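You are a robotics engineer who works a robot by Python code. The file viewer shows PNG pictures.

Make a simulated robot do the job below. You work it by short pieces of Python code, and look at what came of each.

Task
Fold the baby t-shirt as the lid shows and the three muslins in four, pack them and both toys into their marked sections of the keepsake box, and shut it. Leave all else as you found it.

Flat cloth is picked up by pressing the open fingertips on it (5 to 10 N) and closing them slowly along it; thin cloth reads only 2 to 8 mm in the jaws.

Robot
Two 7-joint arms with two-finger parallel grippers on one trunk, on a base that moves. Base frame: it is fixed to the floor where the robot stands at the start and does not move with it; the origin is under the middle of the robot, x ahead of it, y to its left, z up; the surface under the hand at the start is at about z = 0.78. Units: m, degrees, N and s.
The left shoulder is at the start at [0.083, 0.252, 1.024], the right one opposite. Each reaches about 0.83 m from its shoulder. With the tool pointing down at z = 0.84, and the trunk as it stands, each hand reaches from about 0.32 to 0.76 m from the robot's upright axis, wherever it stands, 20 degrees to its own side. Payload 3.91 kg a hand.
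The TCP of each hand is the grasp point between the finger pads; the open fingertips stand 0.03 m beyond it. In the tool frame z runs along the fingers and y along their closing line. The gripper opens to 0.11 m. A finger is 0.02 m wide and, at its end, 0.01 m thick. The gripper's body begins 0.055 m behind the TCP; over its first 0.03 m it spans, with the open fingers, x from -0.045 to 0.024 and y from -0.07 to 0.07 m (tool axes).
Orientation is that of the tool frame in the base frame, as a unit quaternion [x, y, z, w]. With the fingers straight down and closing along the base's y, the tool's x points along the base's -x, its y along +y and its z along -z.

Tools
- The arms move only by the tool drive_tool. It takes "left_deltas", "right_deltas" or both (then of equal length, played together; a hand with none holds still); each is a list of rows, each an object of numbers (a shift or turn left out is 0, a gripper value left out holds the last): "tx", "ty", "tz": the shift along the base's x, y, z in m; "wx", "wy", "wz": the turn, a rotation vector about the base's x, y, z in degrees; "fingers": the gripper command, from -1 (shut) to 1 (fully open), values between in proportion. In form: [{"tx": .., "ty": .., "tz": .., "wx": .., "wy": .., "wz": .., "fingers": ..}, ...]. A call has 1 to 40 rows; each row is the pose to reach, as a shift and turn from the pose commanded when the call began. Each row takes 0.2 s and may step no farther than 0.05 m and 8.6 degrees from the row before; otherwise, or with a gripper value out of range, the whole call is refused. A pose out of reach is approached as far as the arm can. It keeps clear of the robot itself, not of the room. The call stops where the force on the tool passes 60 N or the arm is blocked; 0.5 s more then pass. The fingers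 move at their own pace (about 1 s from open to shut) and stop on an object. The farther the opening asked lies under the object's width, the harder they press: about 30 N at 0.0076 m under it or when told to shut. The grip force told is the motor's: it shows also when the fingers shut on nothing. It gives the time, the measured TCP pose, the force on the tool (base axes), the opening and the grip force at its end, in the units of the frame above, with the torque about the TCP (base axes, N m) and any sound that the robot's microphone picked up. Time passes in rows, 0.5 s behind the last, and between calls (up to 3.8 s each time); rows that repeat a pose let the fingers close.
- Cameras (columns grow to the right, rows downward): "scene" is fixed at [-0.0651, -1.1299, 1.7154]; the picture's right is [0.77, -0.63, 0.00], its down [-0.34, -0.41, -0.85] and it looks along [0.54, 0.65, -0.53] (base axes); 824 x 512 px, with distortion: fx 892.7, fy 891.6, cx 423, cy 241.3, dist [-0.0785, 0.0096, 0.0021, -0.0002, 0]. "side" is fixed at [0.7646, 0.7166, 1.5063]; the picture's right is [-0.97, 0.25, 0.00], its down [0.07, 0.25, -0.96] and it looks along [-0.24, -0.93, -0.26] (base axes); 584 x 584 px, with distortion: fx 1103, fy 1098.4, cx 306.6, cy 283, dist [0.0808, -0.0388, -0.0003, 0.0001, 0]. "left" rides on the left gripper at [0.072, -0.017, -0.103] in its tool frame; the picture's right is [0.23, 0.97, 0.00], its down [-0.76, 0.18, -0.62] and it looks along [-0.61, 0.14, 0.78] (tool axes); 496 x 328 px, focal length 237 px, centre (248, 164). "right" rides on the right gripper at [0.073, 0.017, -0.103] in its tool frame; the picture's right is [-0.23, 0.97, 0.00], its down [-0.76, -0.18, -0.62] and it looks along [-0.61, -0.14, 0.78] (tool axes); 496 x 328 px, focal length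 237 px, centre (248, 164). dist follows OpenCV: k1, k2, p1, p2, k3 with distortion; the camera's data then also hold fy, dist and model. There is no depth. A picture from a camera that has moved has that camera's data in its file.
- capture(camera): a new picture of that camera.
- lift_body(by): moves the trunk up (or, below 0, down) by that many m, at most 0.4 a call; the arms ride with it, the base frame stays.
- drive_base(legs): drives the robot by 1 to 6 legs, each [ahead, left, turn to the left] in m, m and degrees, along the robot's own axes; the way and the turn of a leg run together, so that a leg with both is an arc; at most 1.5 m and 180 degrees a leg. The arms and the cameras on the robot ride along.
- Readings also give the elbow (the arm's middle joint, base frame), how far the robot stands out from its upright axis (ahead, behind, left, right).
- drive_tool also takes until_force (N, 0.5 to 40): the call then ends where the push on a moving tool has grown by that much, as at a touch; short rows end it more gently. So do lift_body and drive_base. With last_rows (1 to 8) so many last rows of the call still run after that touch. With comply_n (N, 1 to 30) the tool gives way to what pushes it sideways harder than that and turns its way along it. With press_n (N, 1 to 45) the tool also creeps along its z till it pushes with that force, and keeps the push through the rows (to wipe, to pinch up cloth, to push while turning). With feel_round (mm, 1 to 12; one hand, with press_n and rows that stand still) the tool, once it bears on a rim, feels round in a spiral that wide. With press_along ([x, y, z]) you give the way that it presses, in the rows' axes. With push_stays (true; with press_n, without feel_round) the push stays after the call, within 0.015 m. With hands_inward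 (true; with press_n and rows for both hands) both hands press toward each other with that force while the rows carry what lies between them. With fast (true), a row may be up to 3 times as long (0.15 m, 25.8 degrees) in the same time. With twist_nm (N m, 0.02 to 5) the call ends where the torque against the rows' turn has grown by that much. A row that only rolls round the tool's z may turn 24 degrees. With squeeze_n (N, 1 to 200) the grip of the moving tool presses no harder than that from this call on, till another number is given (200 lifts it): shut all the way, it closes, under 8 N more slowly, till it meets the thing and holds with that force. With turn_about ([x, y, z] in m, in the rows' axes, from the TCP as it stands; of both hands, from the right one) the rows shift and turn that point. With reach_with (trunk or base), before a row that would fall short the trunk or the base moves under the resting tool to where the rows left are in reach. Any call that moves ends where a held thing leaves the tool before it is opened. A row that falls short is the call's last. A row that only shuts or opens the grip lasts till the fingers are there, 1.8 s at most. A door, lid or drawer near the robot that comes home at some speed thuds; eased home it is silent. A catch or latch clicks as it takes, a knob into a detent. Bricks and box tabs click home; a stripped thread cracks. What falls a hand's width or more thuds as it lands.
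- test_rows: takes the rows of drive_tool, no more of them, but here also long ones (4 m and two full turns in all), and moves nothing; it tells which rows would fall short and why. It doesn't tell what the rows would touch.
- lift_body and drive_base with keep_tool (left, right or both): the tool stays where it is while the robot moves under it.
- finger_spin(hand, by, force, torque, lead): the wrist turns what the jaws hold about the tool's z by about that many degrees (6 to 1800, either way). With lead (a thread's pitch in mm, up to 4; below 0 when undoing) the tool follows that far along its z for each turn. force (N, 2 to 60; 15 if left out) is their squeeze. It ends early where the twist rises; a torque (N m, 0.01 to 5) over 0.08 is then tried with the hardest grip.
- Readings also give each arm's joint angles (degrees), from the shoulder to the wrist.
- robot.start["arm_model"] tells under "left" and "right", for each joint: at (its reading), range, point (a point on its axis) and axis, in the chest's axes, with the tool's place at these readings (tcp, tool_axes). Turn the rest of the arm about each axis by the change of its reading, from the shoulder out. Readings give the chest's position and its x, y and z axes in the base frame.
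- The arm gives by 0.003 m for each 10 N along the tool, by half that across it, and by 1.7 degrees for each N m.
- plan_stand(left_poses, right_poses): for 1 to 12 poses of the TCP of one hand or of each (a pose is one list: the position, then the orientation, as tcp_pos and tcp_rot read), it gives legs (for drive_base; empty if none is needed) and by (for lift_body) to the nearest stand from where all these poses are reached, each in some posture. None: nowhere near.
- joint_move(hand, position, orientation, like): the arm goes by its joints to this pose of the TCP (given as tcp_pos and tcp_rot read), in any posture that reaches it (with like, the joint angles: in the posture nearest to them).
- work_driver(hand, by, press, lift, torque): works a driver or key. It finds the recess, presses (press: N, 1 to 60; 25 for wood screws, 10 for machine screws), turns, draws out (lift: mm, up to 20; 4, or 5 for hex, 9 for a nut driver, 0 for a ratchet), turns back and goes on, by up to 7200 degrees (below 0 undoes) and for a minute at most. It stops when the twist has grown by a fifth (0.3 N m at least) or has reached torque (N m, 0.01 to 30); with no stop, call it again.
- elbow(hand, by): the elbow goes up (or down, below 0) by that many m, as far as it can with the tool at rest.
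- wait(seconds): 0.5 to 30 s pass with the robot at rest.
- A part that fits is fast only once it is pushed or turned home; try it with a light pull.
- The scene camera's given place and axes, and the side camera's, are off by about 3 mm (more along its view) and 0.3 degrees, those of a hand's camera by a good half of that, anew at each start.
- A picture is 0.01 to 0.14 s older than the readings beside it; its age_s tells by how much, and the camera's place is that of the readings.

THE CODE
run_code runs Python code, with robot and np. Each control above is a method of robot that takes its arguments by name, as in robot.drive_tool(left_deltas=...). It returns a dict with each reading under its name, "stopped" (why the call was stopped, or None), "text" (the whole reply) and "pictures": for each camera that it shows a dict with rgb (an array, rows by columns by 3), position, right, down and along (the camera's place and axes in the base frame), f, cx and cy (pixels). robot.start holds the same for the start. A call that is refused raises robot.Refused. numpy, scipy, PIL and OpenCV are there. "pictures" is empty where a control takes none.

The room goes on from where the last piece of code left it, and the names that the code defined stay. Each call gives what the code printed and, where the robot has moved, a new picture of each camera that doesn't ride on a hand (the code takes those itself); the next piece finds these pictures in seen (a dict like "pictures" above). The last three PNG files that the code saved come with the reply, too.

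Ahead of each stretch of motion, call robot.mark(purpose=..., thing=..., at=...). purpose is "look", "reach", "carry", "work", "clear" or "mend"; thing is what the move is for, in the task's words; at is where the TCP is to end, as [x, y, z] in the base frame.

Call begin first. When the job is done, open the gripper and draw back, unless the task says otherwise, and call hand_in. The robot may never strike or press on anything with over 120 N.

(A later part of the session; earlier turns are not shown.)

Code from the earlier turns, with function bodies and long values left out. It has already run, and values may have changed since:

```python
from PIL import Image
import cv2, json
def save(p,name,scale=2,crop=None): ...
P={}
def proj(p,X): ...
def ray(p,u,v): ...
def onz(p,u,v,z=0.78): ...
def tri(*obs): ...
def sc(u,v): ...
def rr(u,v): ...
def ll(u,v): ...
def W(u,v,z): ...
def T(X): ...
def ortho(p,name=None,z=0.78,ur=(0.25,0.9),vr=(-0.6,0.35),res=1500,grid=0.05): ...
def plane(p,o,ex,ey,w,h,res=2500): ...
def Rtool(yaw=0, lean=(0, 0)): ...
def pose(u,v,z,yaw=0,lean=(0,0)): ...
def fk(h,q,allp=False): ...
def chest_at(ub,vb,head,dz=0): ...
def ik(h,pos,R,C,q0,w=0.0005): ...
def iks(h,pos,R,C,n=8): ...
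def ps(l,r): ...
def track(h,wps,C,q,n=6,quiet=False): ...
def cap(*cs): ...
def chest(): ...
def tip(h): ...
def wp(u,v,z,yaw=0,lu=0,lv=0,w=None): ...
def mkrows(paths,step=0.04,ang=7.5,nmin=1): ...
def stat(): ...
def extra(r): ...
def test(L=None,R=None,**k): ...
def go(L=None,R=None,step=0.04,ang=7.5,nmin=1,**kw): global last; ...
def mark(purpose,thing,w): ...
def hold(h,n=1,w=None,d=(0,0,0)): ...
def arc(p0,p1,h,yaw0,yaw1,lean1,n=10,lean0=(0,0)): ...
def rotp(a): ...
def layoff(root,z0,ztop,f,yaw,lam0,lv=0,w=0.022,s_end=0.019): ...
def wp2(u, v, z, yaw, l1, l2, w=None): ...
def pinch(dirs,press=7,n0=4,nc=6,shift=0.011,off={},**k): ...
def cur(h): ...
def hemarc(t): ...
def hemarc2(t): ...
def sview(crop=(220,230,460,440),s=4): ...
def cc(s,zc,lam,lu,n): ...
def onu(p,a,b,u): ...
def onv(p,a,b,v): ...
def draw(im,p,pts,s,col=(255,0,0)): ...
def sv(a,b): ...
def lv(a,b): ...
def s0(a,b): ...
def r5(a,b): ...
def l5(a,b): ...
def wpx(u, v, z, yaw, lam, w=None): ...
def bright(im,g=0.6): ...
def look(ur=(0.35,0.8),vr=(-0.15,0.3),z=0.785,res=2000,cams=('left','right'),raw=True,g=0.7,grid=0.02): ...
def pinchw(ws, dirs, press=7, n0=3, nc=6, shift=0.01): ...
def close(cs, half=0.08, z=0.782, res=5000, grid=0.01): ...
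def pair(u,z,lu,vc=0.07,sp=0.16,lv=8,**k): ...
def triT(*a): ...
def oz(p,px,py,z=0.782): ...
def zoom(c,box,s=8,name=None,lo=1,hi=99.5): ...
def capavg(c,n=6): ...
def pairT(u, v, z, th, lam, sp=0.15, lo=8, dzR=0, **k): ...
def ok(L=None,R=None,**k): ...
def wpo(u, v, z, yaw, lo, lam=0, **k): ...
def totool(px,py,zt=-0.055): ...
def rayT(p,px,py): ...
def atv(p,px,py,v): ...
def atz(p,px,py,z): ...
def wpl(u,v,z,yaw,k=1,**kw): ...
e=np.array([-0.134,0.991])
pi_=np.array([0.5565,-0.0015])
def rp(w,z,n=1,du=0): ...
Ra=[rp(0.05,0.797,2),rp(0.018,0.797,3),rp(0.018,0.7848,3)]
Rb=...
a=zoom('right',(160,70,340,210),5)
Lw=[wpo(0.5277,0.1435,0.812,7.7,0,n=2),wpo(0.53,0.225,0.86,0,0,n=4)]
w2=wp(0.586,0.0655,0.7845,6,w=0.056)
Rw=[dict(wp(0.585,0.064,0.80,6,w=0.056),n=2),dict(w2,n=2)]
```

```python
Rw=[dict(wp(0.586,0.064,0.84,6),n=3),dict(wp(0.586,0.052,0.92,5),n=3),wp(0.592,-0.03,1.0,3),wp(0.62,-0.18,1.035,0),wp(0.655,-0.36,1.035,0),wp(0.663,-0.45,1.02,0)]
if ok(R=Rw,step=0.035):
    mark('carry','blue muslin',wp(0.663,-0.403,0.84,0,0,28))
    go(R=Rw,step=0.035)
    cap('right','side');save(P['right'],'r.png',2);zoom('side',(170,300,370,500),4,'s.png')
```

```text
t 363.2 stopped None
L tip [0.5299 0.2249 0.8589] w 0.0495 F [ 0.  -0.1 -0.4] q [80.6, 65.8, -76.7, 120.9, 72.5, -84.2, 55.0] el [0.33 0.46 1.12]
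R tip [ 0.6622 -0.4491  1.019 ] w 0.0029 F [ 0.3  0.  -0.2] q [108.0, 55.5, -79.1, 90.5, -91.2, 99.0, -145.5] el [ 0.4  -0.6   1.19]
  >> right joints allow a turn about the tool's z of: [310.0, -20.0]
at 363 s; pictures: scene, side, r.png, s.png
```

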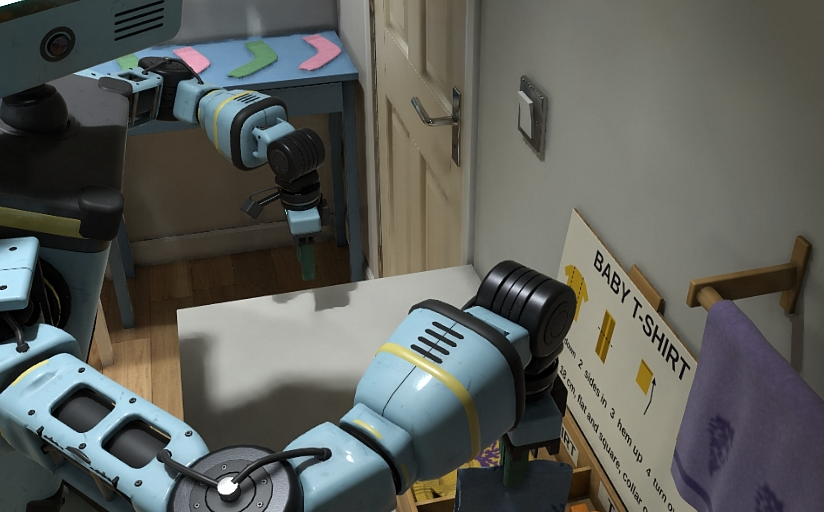

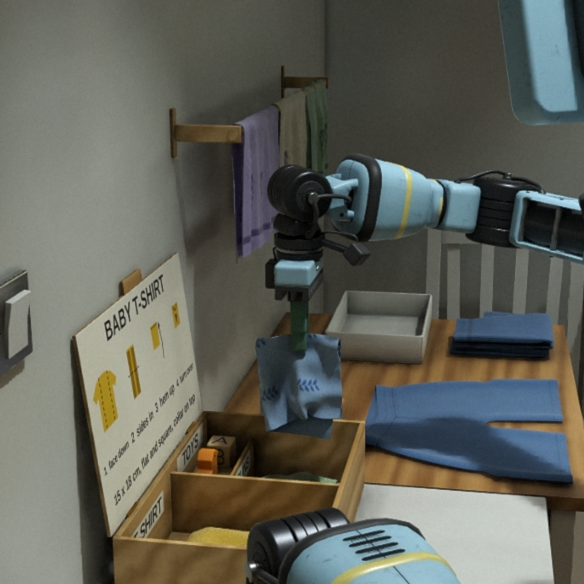

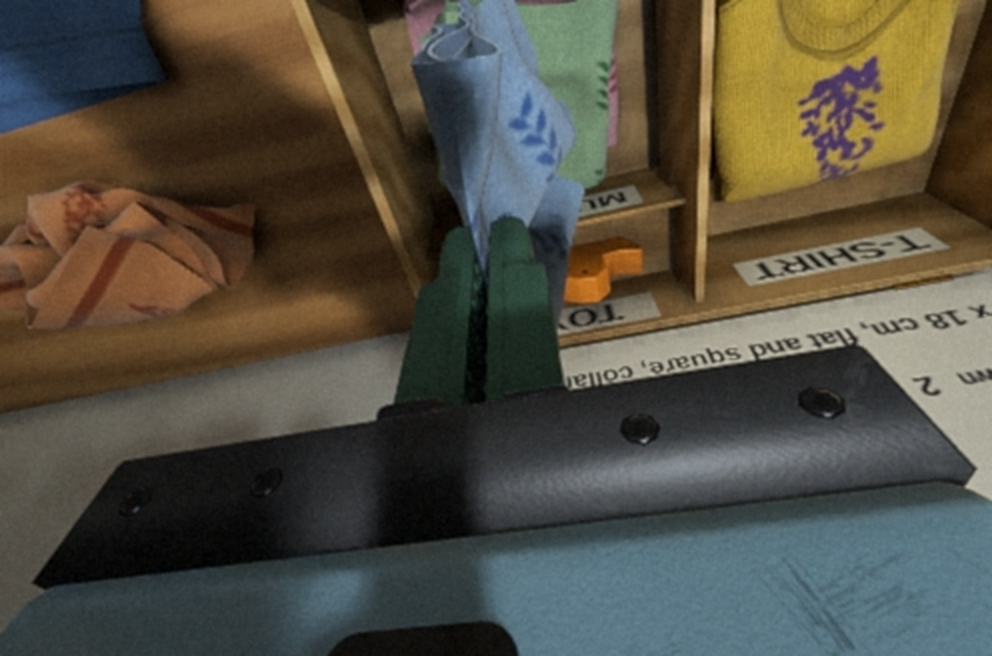

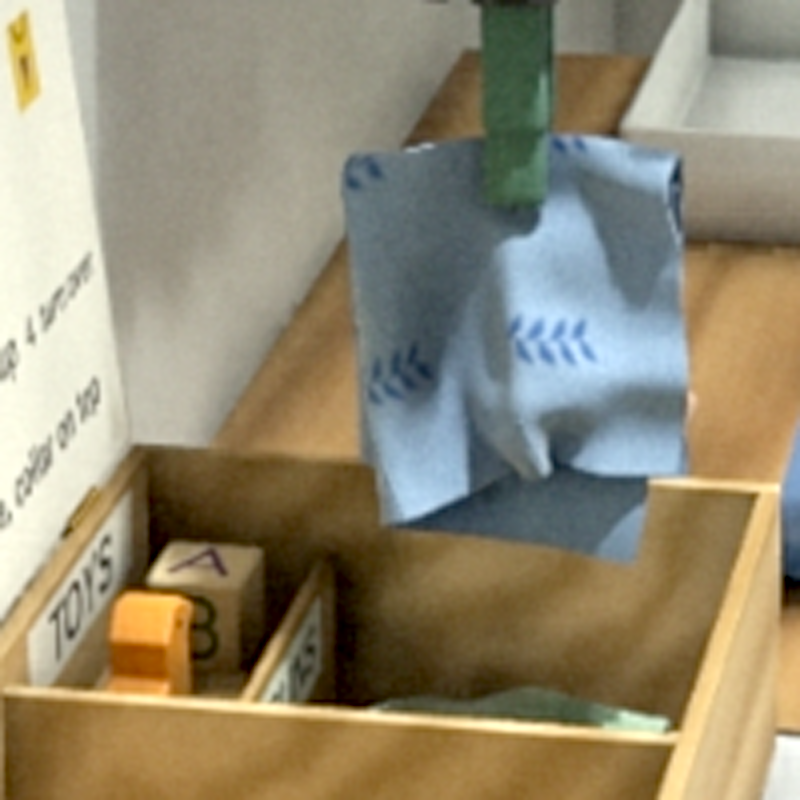

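```python
Rw=[dict(wp(0.663,-0.395,0.99,0),n=3),dict(wp(0.663,-0.370,0.936,0,0,-4),n=3),dict(wp(0.663,-0.394,0.912,0,0,-9),n=2),dict(wp(0.663,-0.421,0.883,0,0,-15),n=2),dict(wp(0.663,-0.446,0.857,0,0,-21),n=2),dict(wp(0.663,-0.464,0.841,0,0,-25),n=2)]
if ok(R=Rw):
    mark('carry','blue muslin',Rw[-1])
    go(R=Rw)
    capavg('right',2);save(P['right'],'raw.png',2)
    Image.fromarray(bright(ortho(P['right'],z=0.822,ur=(0.55,0.80),vr=(-0.56,-0.30),res=3000,grid=0.02),0.6)).save('ort.png')
    cap('side');zoom('side',(170,330,370,530),4,'s.png')
```

```text
t 369.7 stopped None
L tip [0.5299 0.2245 0.859 ] w 0.0495 F [ 0.   0.  -0.3] q [80.6, 65.8, -76.7, 120.9, 72.5, -84.2, 55.0] el [0.33 0.46 1.12]
R tip [ 0.6629 -0.4648  0.8404] w 0.0029 F [-0.5 -0.4 -0.9] q [82.5, 57.7, -73.9, 73.6, -76.8, 73.3, -171.6] el [ 0.36 -0.61  1.11]
  >> right joints allow a turn about the tool's z of: [350.0, 0.0]
at 370 s; pictures: scene, side, raw.png, ort.png, s.png
```

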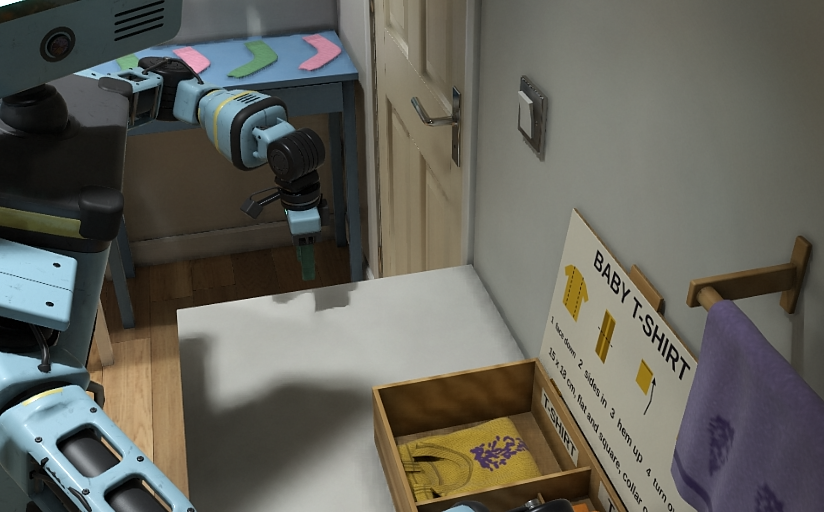

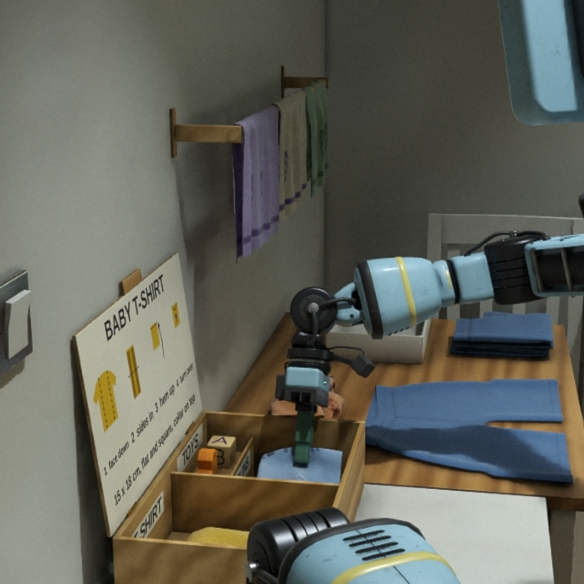

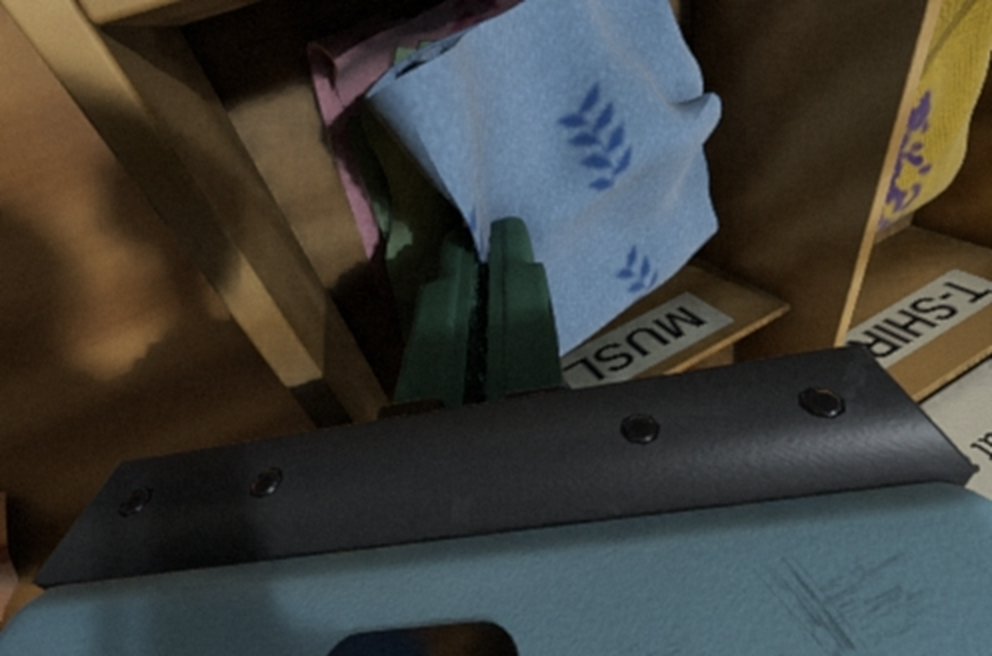

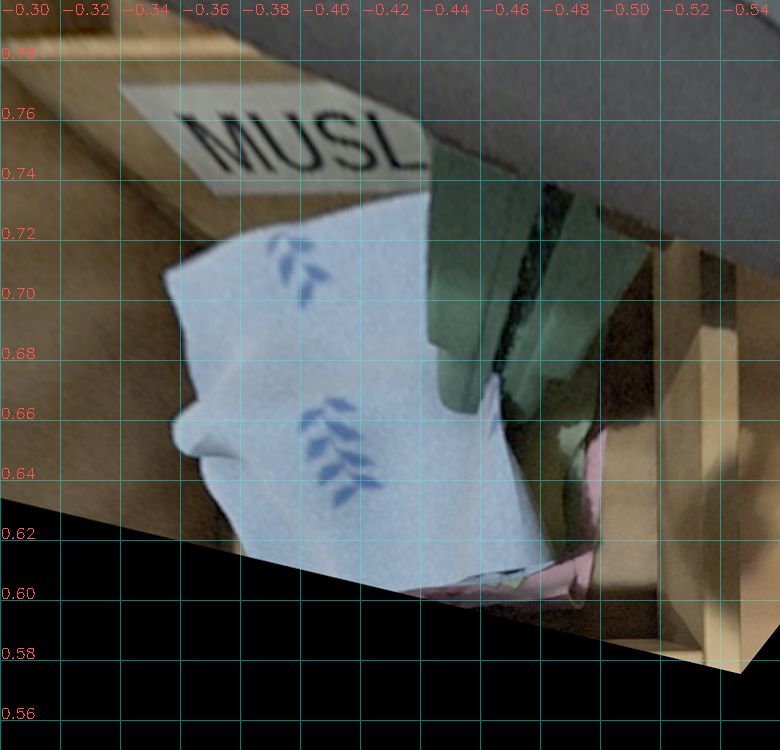

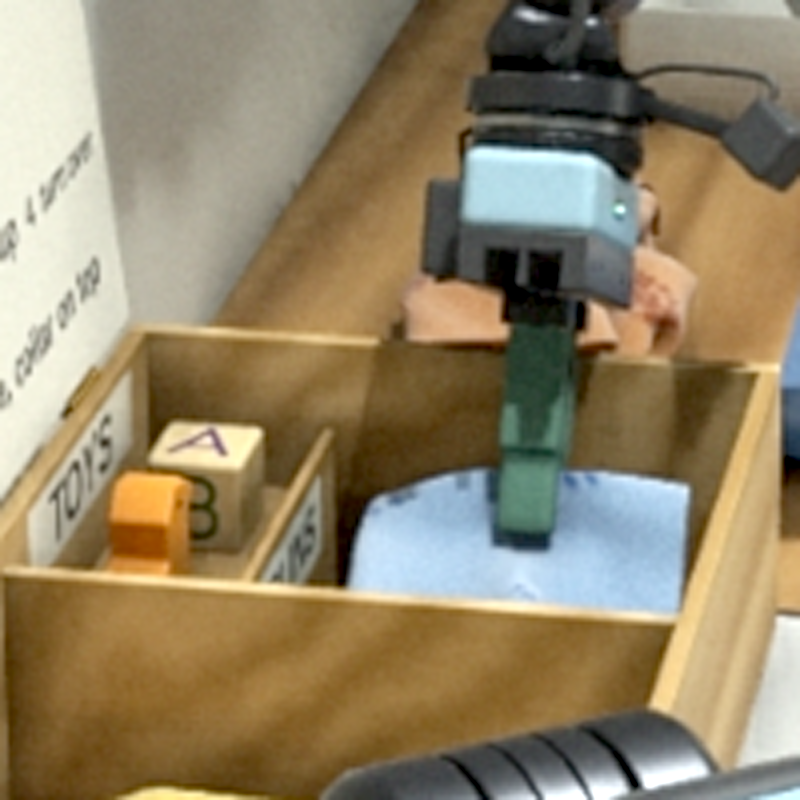

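```python
Rw=[dict(wp(0.663,-0.464,0.841,-1,0,-25,w=0.015),n=2),dict(wp(0.663,-0.478,0.873,-2,0,-21,w=0.016),n=3),dict(wp(0.65,-0.445,0.93,-3,4,-3,w=0.016),n=3)]
if ok(R=Rw):
    mark('clear','blue muslin',Rw[-1])
    go(R=Rw)
    capavg('right',4);PR2=P['right']
    Image.fromarray(bright(cv2.resize(P['right']['rgb'],None,fx=3,fy=3,interpolation=cv2.INTER_CUBIC),0.75)).save('raw.png')
    Image.fromarray(bright(ortho(P['right'],z=0.826,ur=(0.55,0.80),vr=(-0.56,-0.30),res=3000,grid=0.02),0.7)).save('ort.png')
    capavg('side',2);zoom('side',(170,380,370,530),5,'s.png')
```

```text
t 371.8 stopped None
L tip [0.5299 0.2247 0.8588] w 0.0495 F [-0.2  0.2 -0.4] q [80.6, 65.8, -76.8, 120.8, 72.5, -84.2, 55.0] el [0.33 0.46 1.12]
R tip [ 0.6505 -0.4442  0.9307] w 0.015 F [ 0.4 -0.1  0.2] q [98.3, 55.6, -80.2, 89.2, -92.0, 91.3, -144.0] el [ 0.39 -0.6   1.15]
  >> right joints allow a turn about the tool's z of: [310.0, -20.0]
at 372 s; pictures: scene, side, raw.png, ort.png, s.png
```

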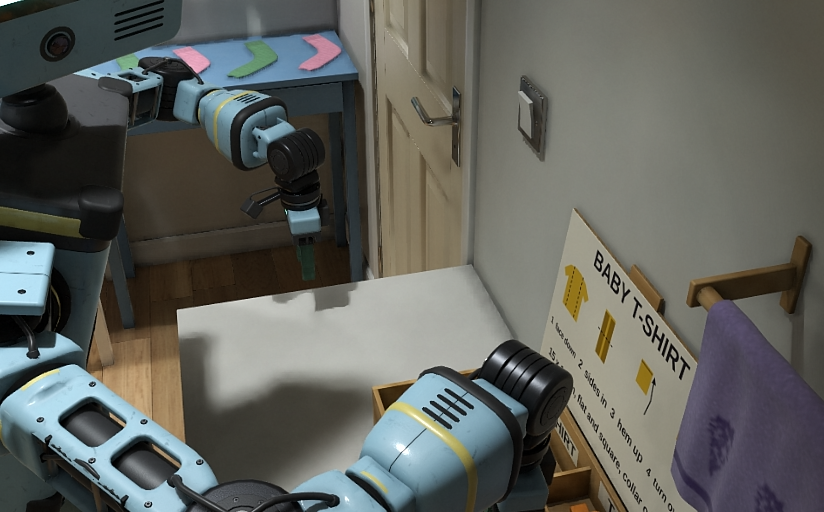

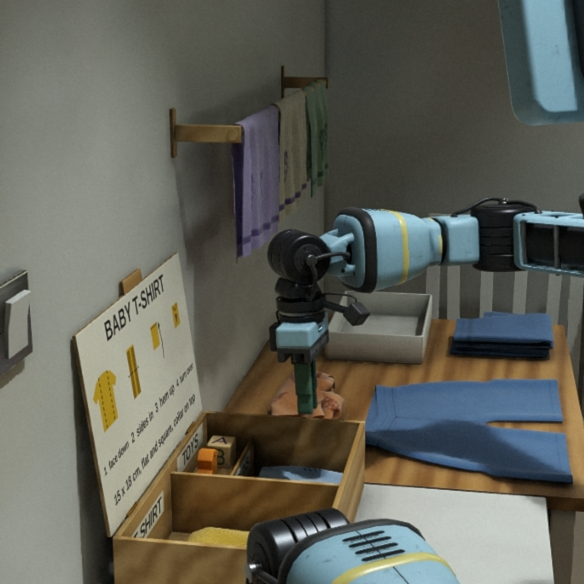

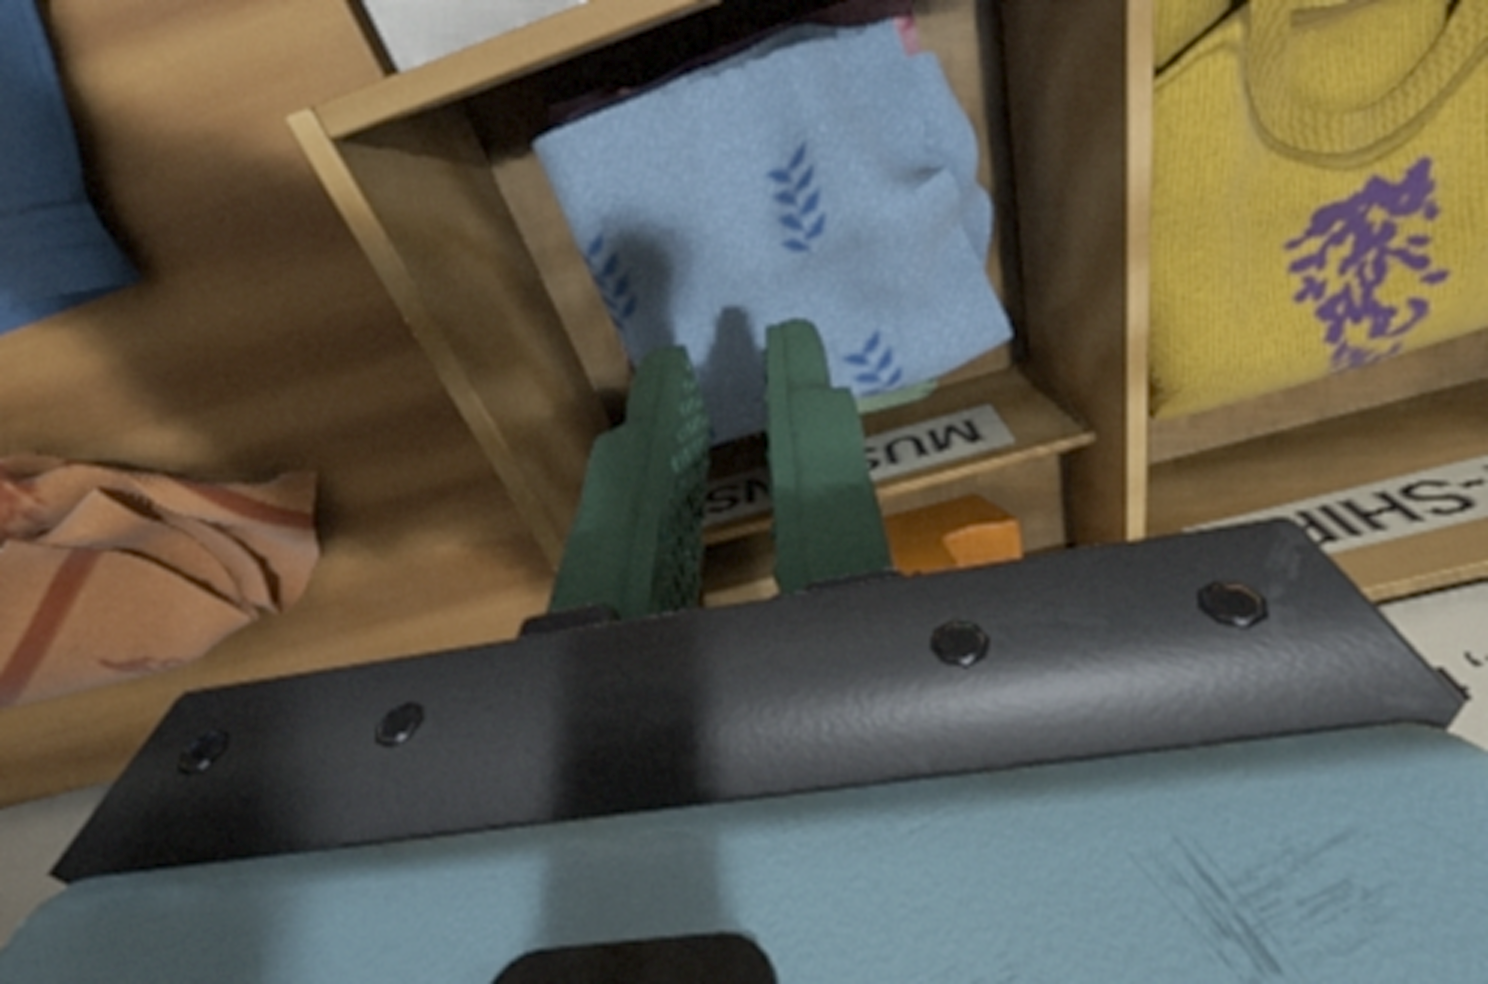

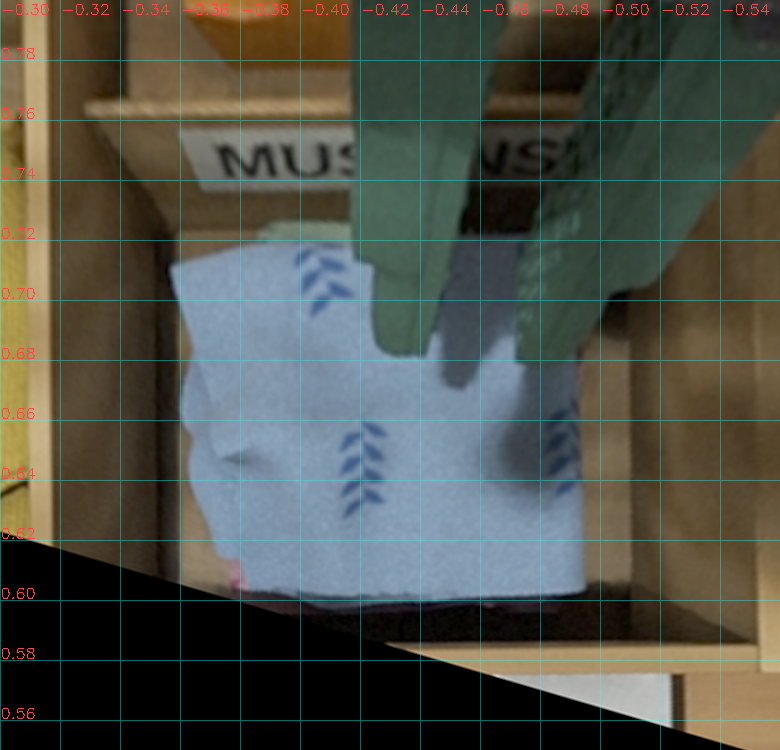

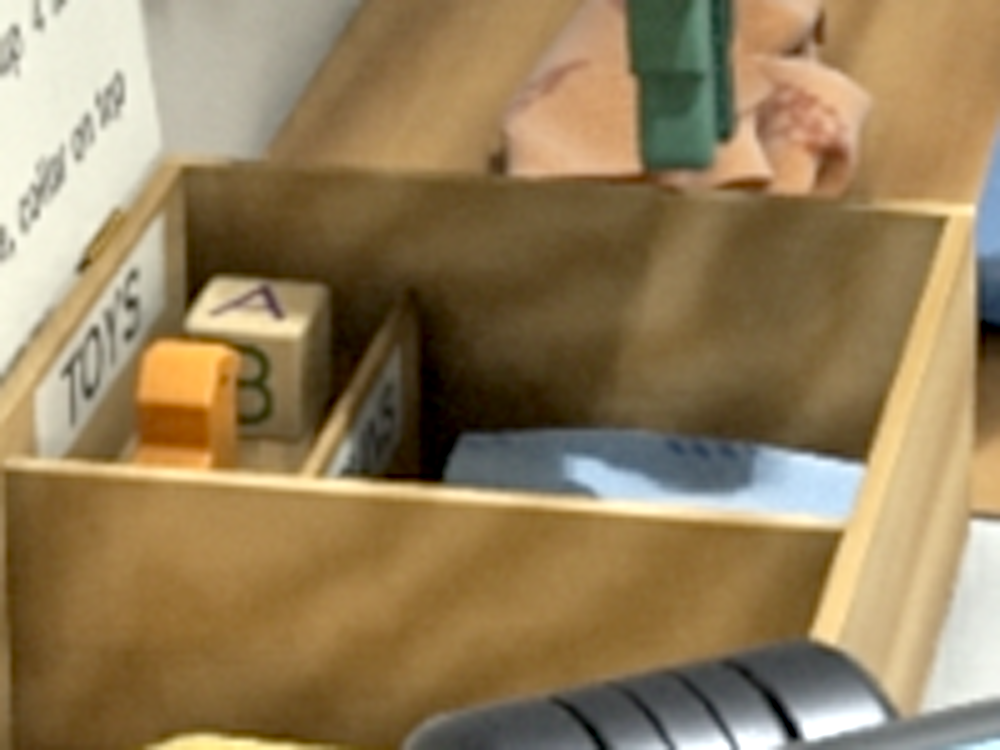

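```python
capavg('scene',3);capavg('side',3)
zoom('scene',(560,190,720,390),5,'s.png');zoom('side',(60,240,220,400),6,'r.png')
Image.fromarray(np.hstack([zoom('scene',(770,225,824,320),8),zoom('side',(150,95,204,190),8)])).save('raw.png')
```

```text
at 372 s; pictures: s.png, r.png, raw.png
```

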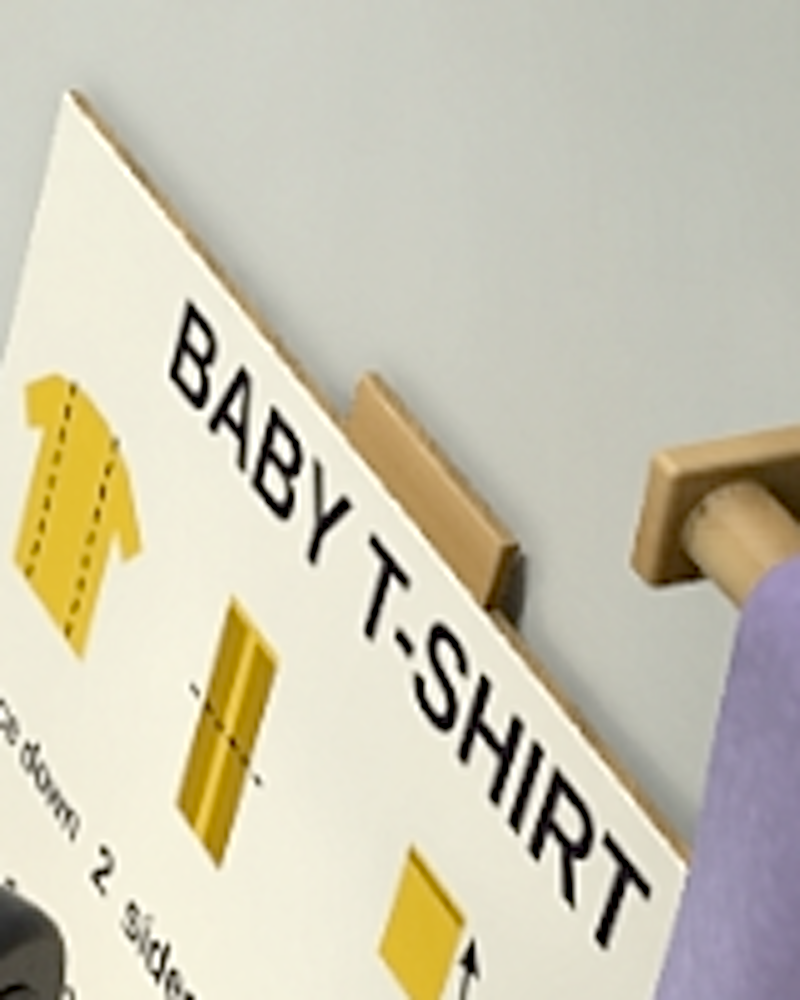

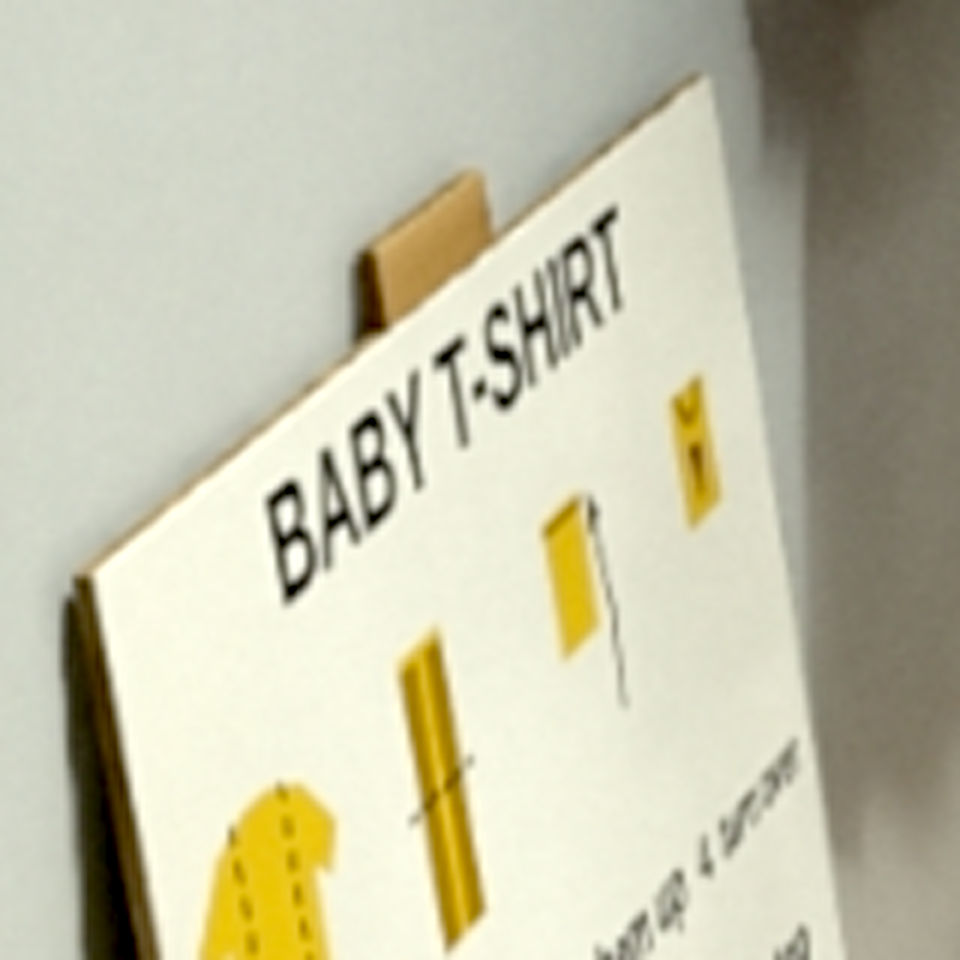

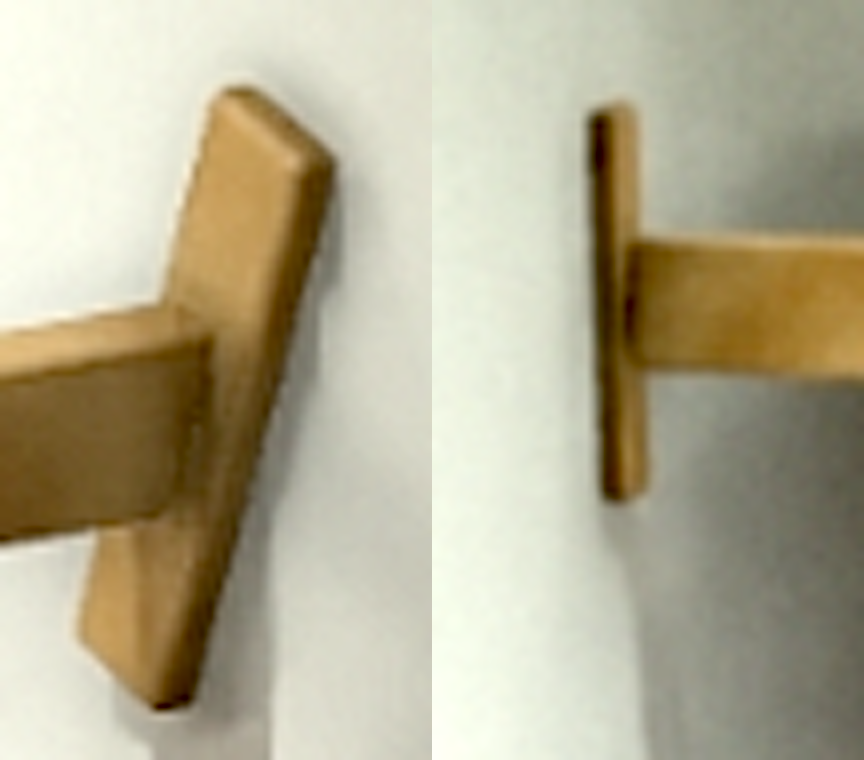

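```python
s,sd=P['scene'],P['side']
S=lambda x,y:(s,560+x/5,190+y/5);D=lambda x,y:(sd,60+x/6,240+y/6)
print('lid top-left front',triT(S(67,93),D(93,577)))
print('tab top-left front',triT(S(363,378),D(374,252)))
print('tab top-right front',triT(S(506,553),D(484,175)))
print('tab base-left',triT(S(343,430),D(388,330)))
print('tab base-right',triT(S(488,607),D(495,238)))
print('wall (plate top-left back)',triT((s,770+245/8,225+87/8),(sd,150+(590-432)/8,95+112/8)))
print('wall/table',oz(s,472,266,0.78),oz(s,528,357,0.78))
print('tab back right',atv(s,560+524/5,190+545/5,-0.362),'front',atv(s,560+506/5,190+553/5,-0.362))
print('lid bottom-left',triT((s,537,361),(sd,111,535)))
print('rim left-back',triT((s,535,360),(sd,114,538)))
print('purple towel left edge',triT((s,712,305),(sd,240,124)), 'bottom',triT((s,671,485),(sd,240,257)))
```

```text
lid top-left front (array([ 0.8529, -0.1285,  1.1296]), [0.0034, 0.0034])
tab top-left front (array([ 0.8562, -0.2936,  1.1474]), [0.003, 0.003])
tab top-right front (array([ 0.8564, -0.3633,  1.1466]), [0.0037, 0.0037])
tab base-left (array([ 0.8537, -0.2916,  1.1315]), [0.0037, 0.0037])
tab base-right (array([ 0.8544, -0.3631,  1.1324]), [0.0036, 0.0036])
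wall (plate top-left back) (array([ 0.8634, -0.54  ,  1.3355]), [0.0027, 0.0027])
wall/table [0.8509 0.275  0.78  ] [ 0.8619 -0.0024  0.78  ]
tab back right [ 0.864 -0.362  1.15 ] front [ 0.86  -0.362  1.148]
lid bottom-left (array([ 0.8216, -0.1319,  0.8851]), [0.0, 0.0])
rim left-back (array([ 0.8183, -0.1288,  0.884 ]), [0.0016, 0.0016])
purple towel left edge (array([ 0.7689, -0.5745,  1.3104]), [0.0002, 0.0002]) bottom (array([ 0.7701, -0.5736,  1.112 ]), [0.0022, 0.0022])
at 372 s; pictures: none, as the robot has not moved
```

```python
HG=np.array([0.8225,0.886]);VT=-0.328
def lidwp(ang,lean,rad=0.257,d=0.004,du=0,off=(0,0),**k):
    # ang: lid angle from vertical, + = closing. Q: pad point d short of the fingertip, kept at radius rad
    a=np.radians(ang);q=HG+rad*np.array([-np.sin(a),np.cos(a)])+np.array(off)
    l=np.radians(lean);t=q+d*np.array([np.sin(l),-np.cos(l)])
    w=k.pop('w',None)
    return dict(wp(t[0]+du,VT,t[1],0,-lean,0,w=w),**k)
print(np.degrees(np.arctan2(0.858-HG[0],1.147-HG[1])),np.hypot(0.858-HG[0],1.147-HG[1]),np.hypot(0.855-HG[0],1.130-HG[1]))
for back in (0.13,):
    pre=[lidwp(-7.7,80,du=back-0.06)]
    arcw=[lidwp(a,np.interp(a,[-8,10,90],[80,80,62]),du=back) for a in (-7.7,0,10,20,30,40,50,60,70,80,90)]
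    test(R=pre+arcw,step=0.05,ang=8.5)
```

```text
7.745572694571467 0.26340320802905953 0.24615493088703289
22 rows: right hand would fall short: row 10, 11, 13, 14, 15, 16, 17, 18, 19, 20, 21, 22 (row 10: joint 5 at its end (1 is at the shoulder); short by 0.01 m and 2.0 degrees; another posture of the arm reaches the last pose; with reach_with the robot looks for a place from which the rows are in reach)
at 372 s; pictures: scene, side
```

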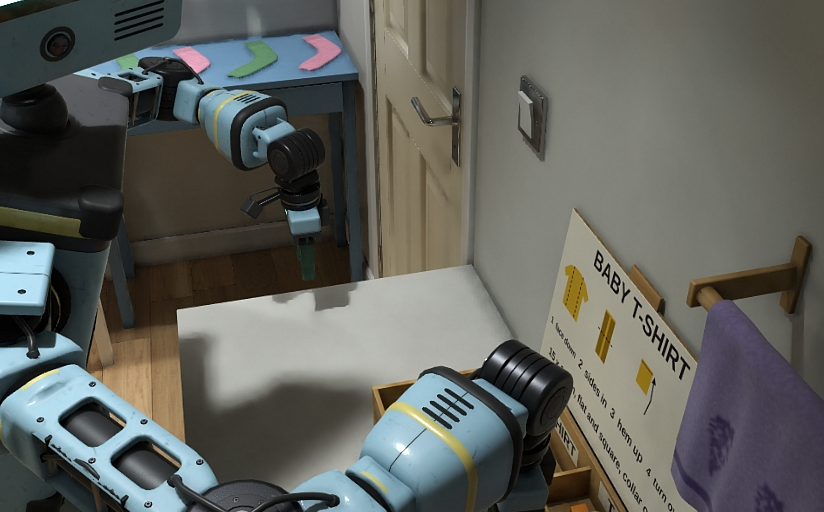

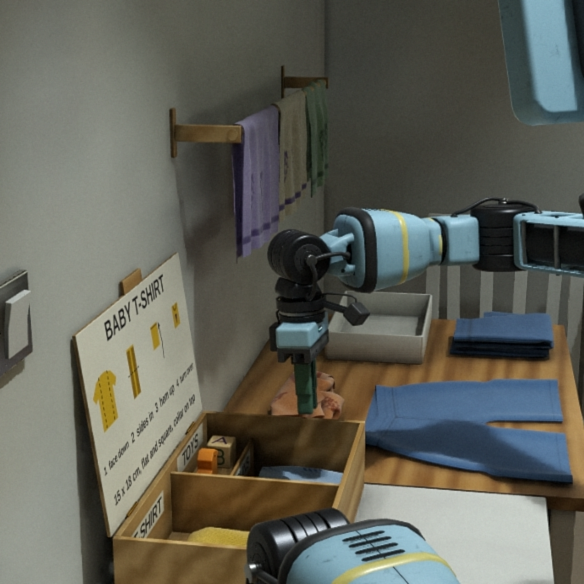

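```python
def clip(poly,a,n):
    out=[]
    for i in range(len(poly)):
        p,q=poly[i],poly[(i+1)%len(poly)];dp,dq=(p-a)@n,(q-a)@n
        if dp>=0: out.append(p)
        if dp*dq<0: out.append(p+(q-p)*dp/(dp-dq))
    return out
def area(pl):
    if len(pl)<3: return 0
    x=np.array(pl);return abs(np.sum(x[:,0]*np.roll(x[:,1],-1)-x[:,1]*np.roll(x[:,0],-1)))/2
R0,R1=0.246,0.2645
def tabpoly(a,H,r0=R0,r1=R1):
    er=np.array([-np.sin(a),np.cos(a)]);et=np.array([-np.cos(a),-np.sin(a)])
    return [H+er*r+et*t for r,t in ((r0,-.002),(r1,-.002),(r1,.002),(r0,.002))]
def padclip(poly,tp,l):
    b=np.array([-np.sin(l),np.cos(l)]);s_=np.array([np.cos(l),np.sin(l)])
    for a,n in ((tp,b),(tp+s_*.01,-s_),(tp-s_*.01,s_)):
        poly=clip(poly,a,n)
        if not poly: break
    return poly
def plan(ang,prof):
    lean=np.interp(ang,prof['a'],prof['lean']);rad=np.interp(ang,prof['a'],prof['rad']);sx=np.interp(ang,prof['a'],prof['sx'])
    a=np.radians(ang);l=np.radians(lean);q=HG+rad*np.array([-np.sin(a),np.cos(a)])
    return q+prof['d']*np.array([np.sin(l),-np.cos(l)])-sx*np.array([np.cos(l),np.sin(l)]),l
def sim(prof,dH=(0,0),dr=0,verbose=False):
    H=HG+np.array(dH);tabc=HG+0.256*np.array([np.sin(np.radians(7.75)),np.cos(np.radians(7.75))])
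    x=tabc-H;a=np.arctan2(-x[0],x[1]);ex=np.linalg.norm(x)-0.256+dr
    angs=np.linspace(prof['a'][0],prof['a'][-1],200);tp,l=plan(angs[0],prof);mn=1;pen=0
    for i,g in enumerate(angs[1:]):
        ov=padclip(tabpoly(a,H,R0+ex,R1+ex),tp,l);A=area(ov);mn=min(mn,A)
        if A<=0: return (round(g),0,pen)
        c=np.mean(ov,0);t2,l2=plan(g,prof);dl=l2-l
        c2=t2+np.array([[np.cos(dl),-np.sin(dl)],[np.sin(dl),np.cos(dl)]])@(c-tp)
        r=c-H;a+=(r[0]*(c2-c)[1]-r[1]*(c2-c)[0])/(r@r);tp,l=t2,l2
        pen=max(pen,area(padclip(tabpoly(a,H,0.1,R0+ex),tp,l))*1e6)
        if verbose and i%20==0: print(round(g),round(np.degrees(a),1),'lean',round(np.degrees(l)),'area mm2',round(A*1e6),'pen',round(pen,1))
    return (round(np.degrees(a),1),round(mn*1e6),round(pen,1))
prof=dict(a=[-7.75,5,30,60,90],lean=[68,62,45,30,22],rad=[0.259,0.259,0.257,0.257,0.258],sx=[0.002,0.002,0,0,0],d=0.003)
print(plan(-7.75,prof));print(sim(prof,verbose=True))
for dH in ((0.003,0),(-0.003,0),(0,0.003),(0,-0.003)): print(dH,sim(prof,dH))
for dr in (0.002,-0.002): print(dr,sim(prof,dr=dr))
```

```text
(array([0.85945873, 1.13965608]), np.float64(1.1868238913561442))
-7 -7.2 lean 68 area mm2 63 pen 0
3 2.8 lean 63 area mm2 53 pen 0
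12 12.5 lean 57 area mm2 44 pen 0
22 22.1 lean 50 area mm2 40 pen 0
32 31.7 lean 44 area mm2 41 pen 0
42 41.4 lean 39 area mm2 42 pen 0
52 51.1 lean 34 area mm2 46 pen 0
62 60.8 lean 30 area mm2 51 pen 0
71 70.6 lean 27 area mm2 57 pen 0
81 80.5 lean 24 area mm2 62 pen 0
(np.float64(89.5), 40, 0)
(0.003, 0) (np.float64(89.9), 33, 0)
(-0.003, 0) (np.float64(89.1), 45, np.float64(3.2))
(0, 0.003) (np.float64(90.4), 39, 0)
(0, -0.003) (np.float64(88.7), 41, np.float64(2.5))
0.002 (np.float64(89.1), 46, np.float64(2.3))
-0.002 (np.float64(89.9), 34, 0)
at 372 s; pictures: none, as the robot has not moved
```

```python
def lidw(ang,off=(0,0),**k):
    t,l=plan(ang,prof);w=k.pop('w',None)
    return dict(wp(t[0]+off[0],VT,t[1]+off[1],0,-np.degrees(l),0,w=w),**k)
app=[wp(0.70,-0.39,1.05,-1,-32,0,w=0.06),lidw(-7.75,(-0.035,0.008),w=0.092)]
arcw=[lidw(a) for a in (-7.75,0,8,16,24,32,40,48,56,64,72,80,88,90)]
test(R=app+arcw,step=0.05,ang=8.5)
for dd in (0.001,0.0,-0.001):
    p2=dict(prof,d=dd);print(dd,sim(p2),sim(p2,(0.003,0)),sim(p2,dr=-0.002))
```

```text
24 rows: every row is in reach
0.001 (np.float64(88.7), 24, 0) (np.float64(89.2), 20, 0) (np.float64(89.2), 19, 0)
0.0 (np.float64(88.3), 16, 0) (np.float64(88.9), 13, 0) (np.float64(88.9), 12, 0)
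-0.001 (np.float64(87.9), 8, 0) (np.float64(88.6), 7, 0) (np.float64(88.6), 5, 0)
at 372 s; pictures: scene, side
```

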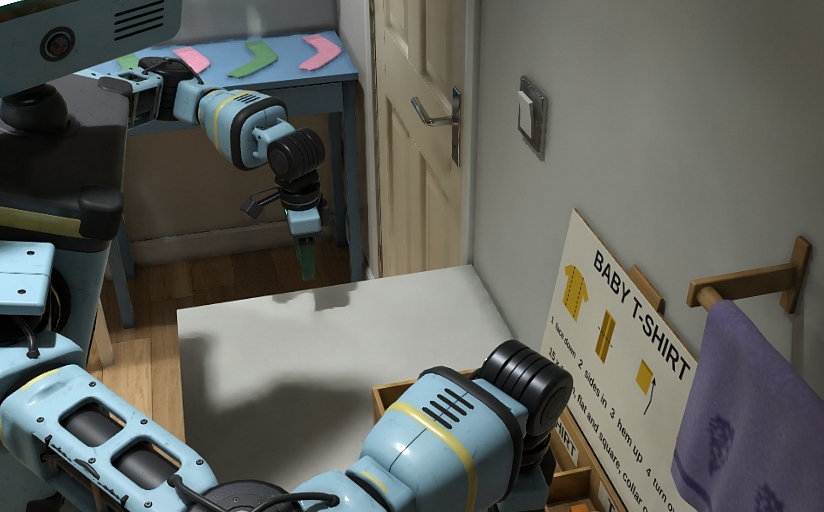

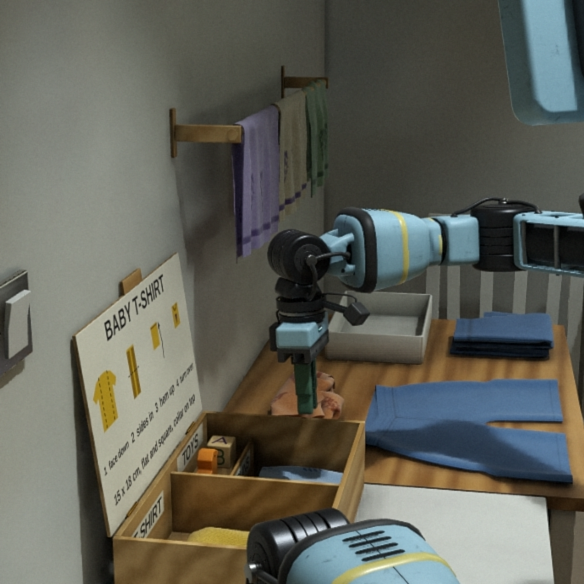

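```python
mark('reach','keepsake box lid',lidw(-7.75))
go(R=app)
capavg('right',2);capavg('side',3);capavg('scene',2)
save(P['right'],'raw.png',2)
zoom('side',(100,240,200,320),10,'r.png');zoom('scene',(590,230,700,340),8,'s.png')
```

```text
t 374.2 stopped None
L tip [0.5301 0.2246 0.8589] w 0.0495 F [ 0.1  0.5 -0.5] q [80.5, 65.8, -76.8, 120.8, 72.5, -84.2, 55.0] el [0.33 0.46 1.12]
R tip [ 0.8241 -0.3278  1.1476] w 0.0922 F [ 0.9  0.5 -1.9] q [103.7, 47.2, -75.2, 104.7, -150.6, 64.3, -114.8] el [ 0.43 -0.56  1.17]
  >> right joints allow a turn about the tool's z of: [320.0, -100.0]
at 374 s; pictures: scene, side, raw.png, r.png, s.png
```

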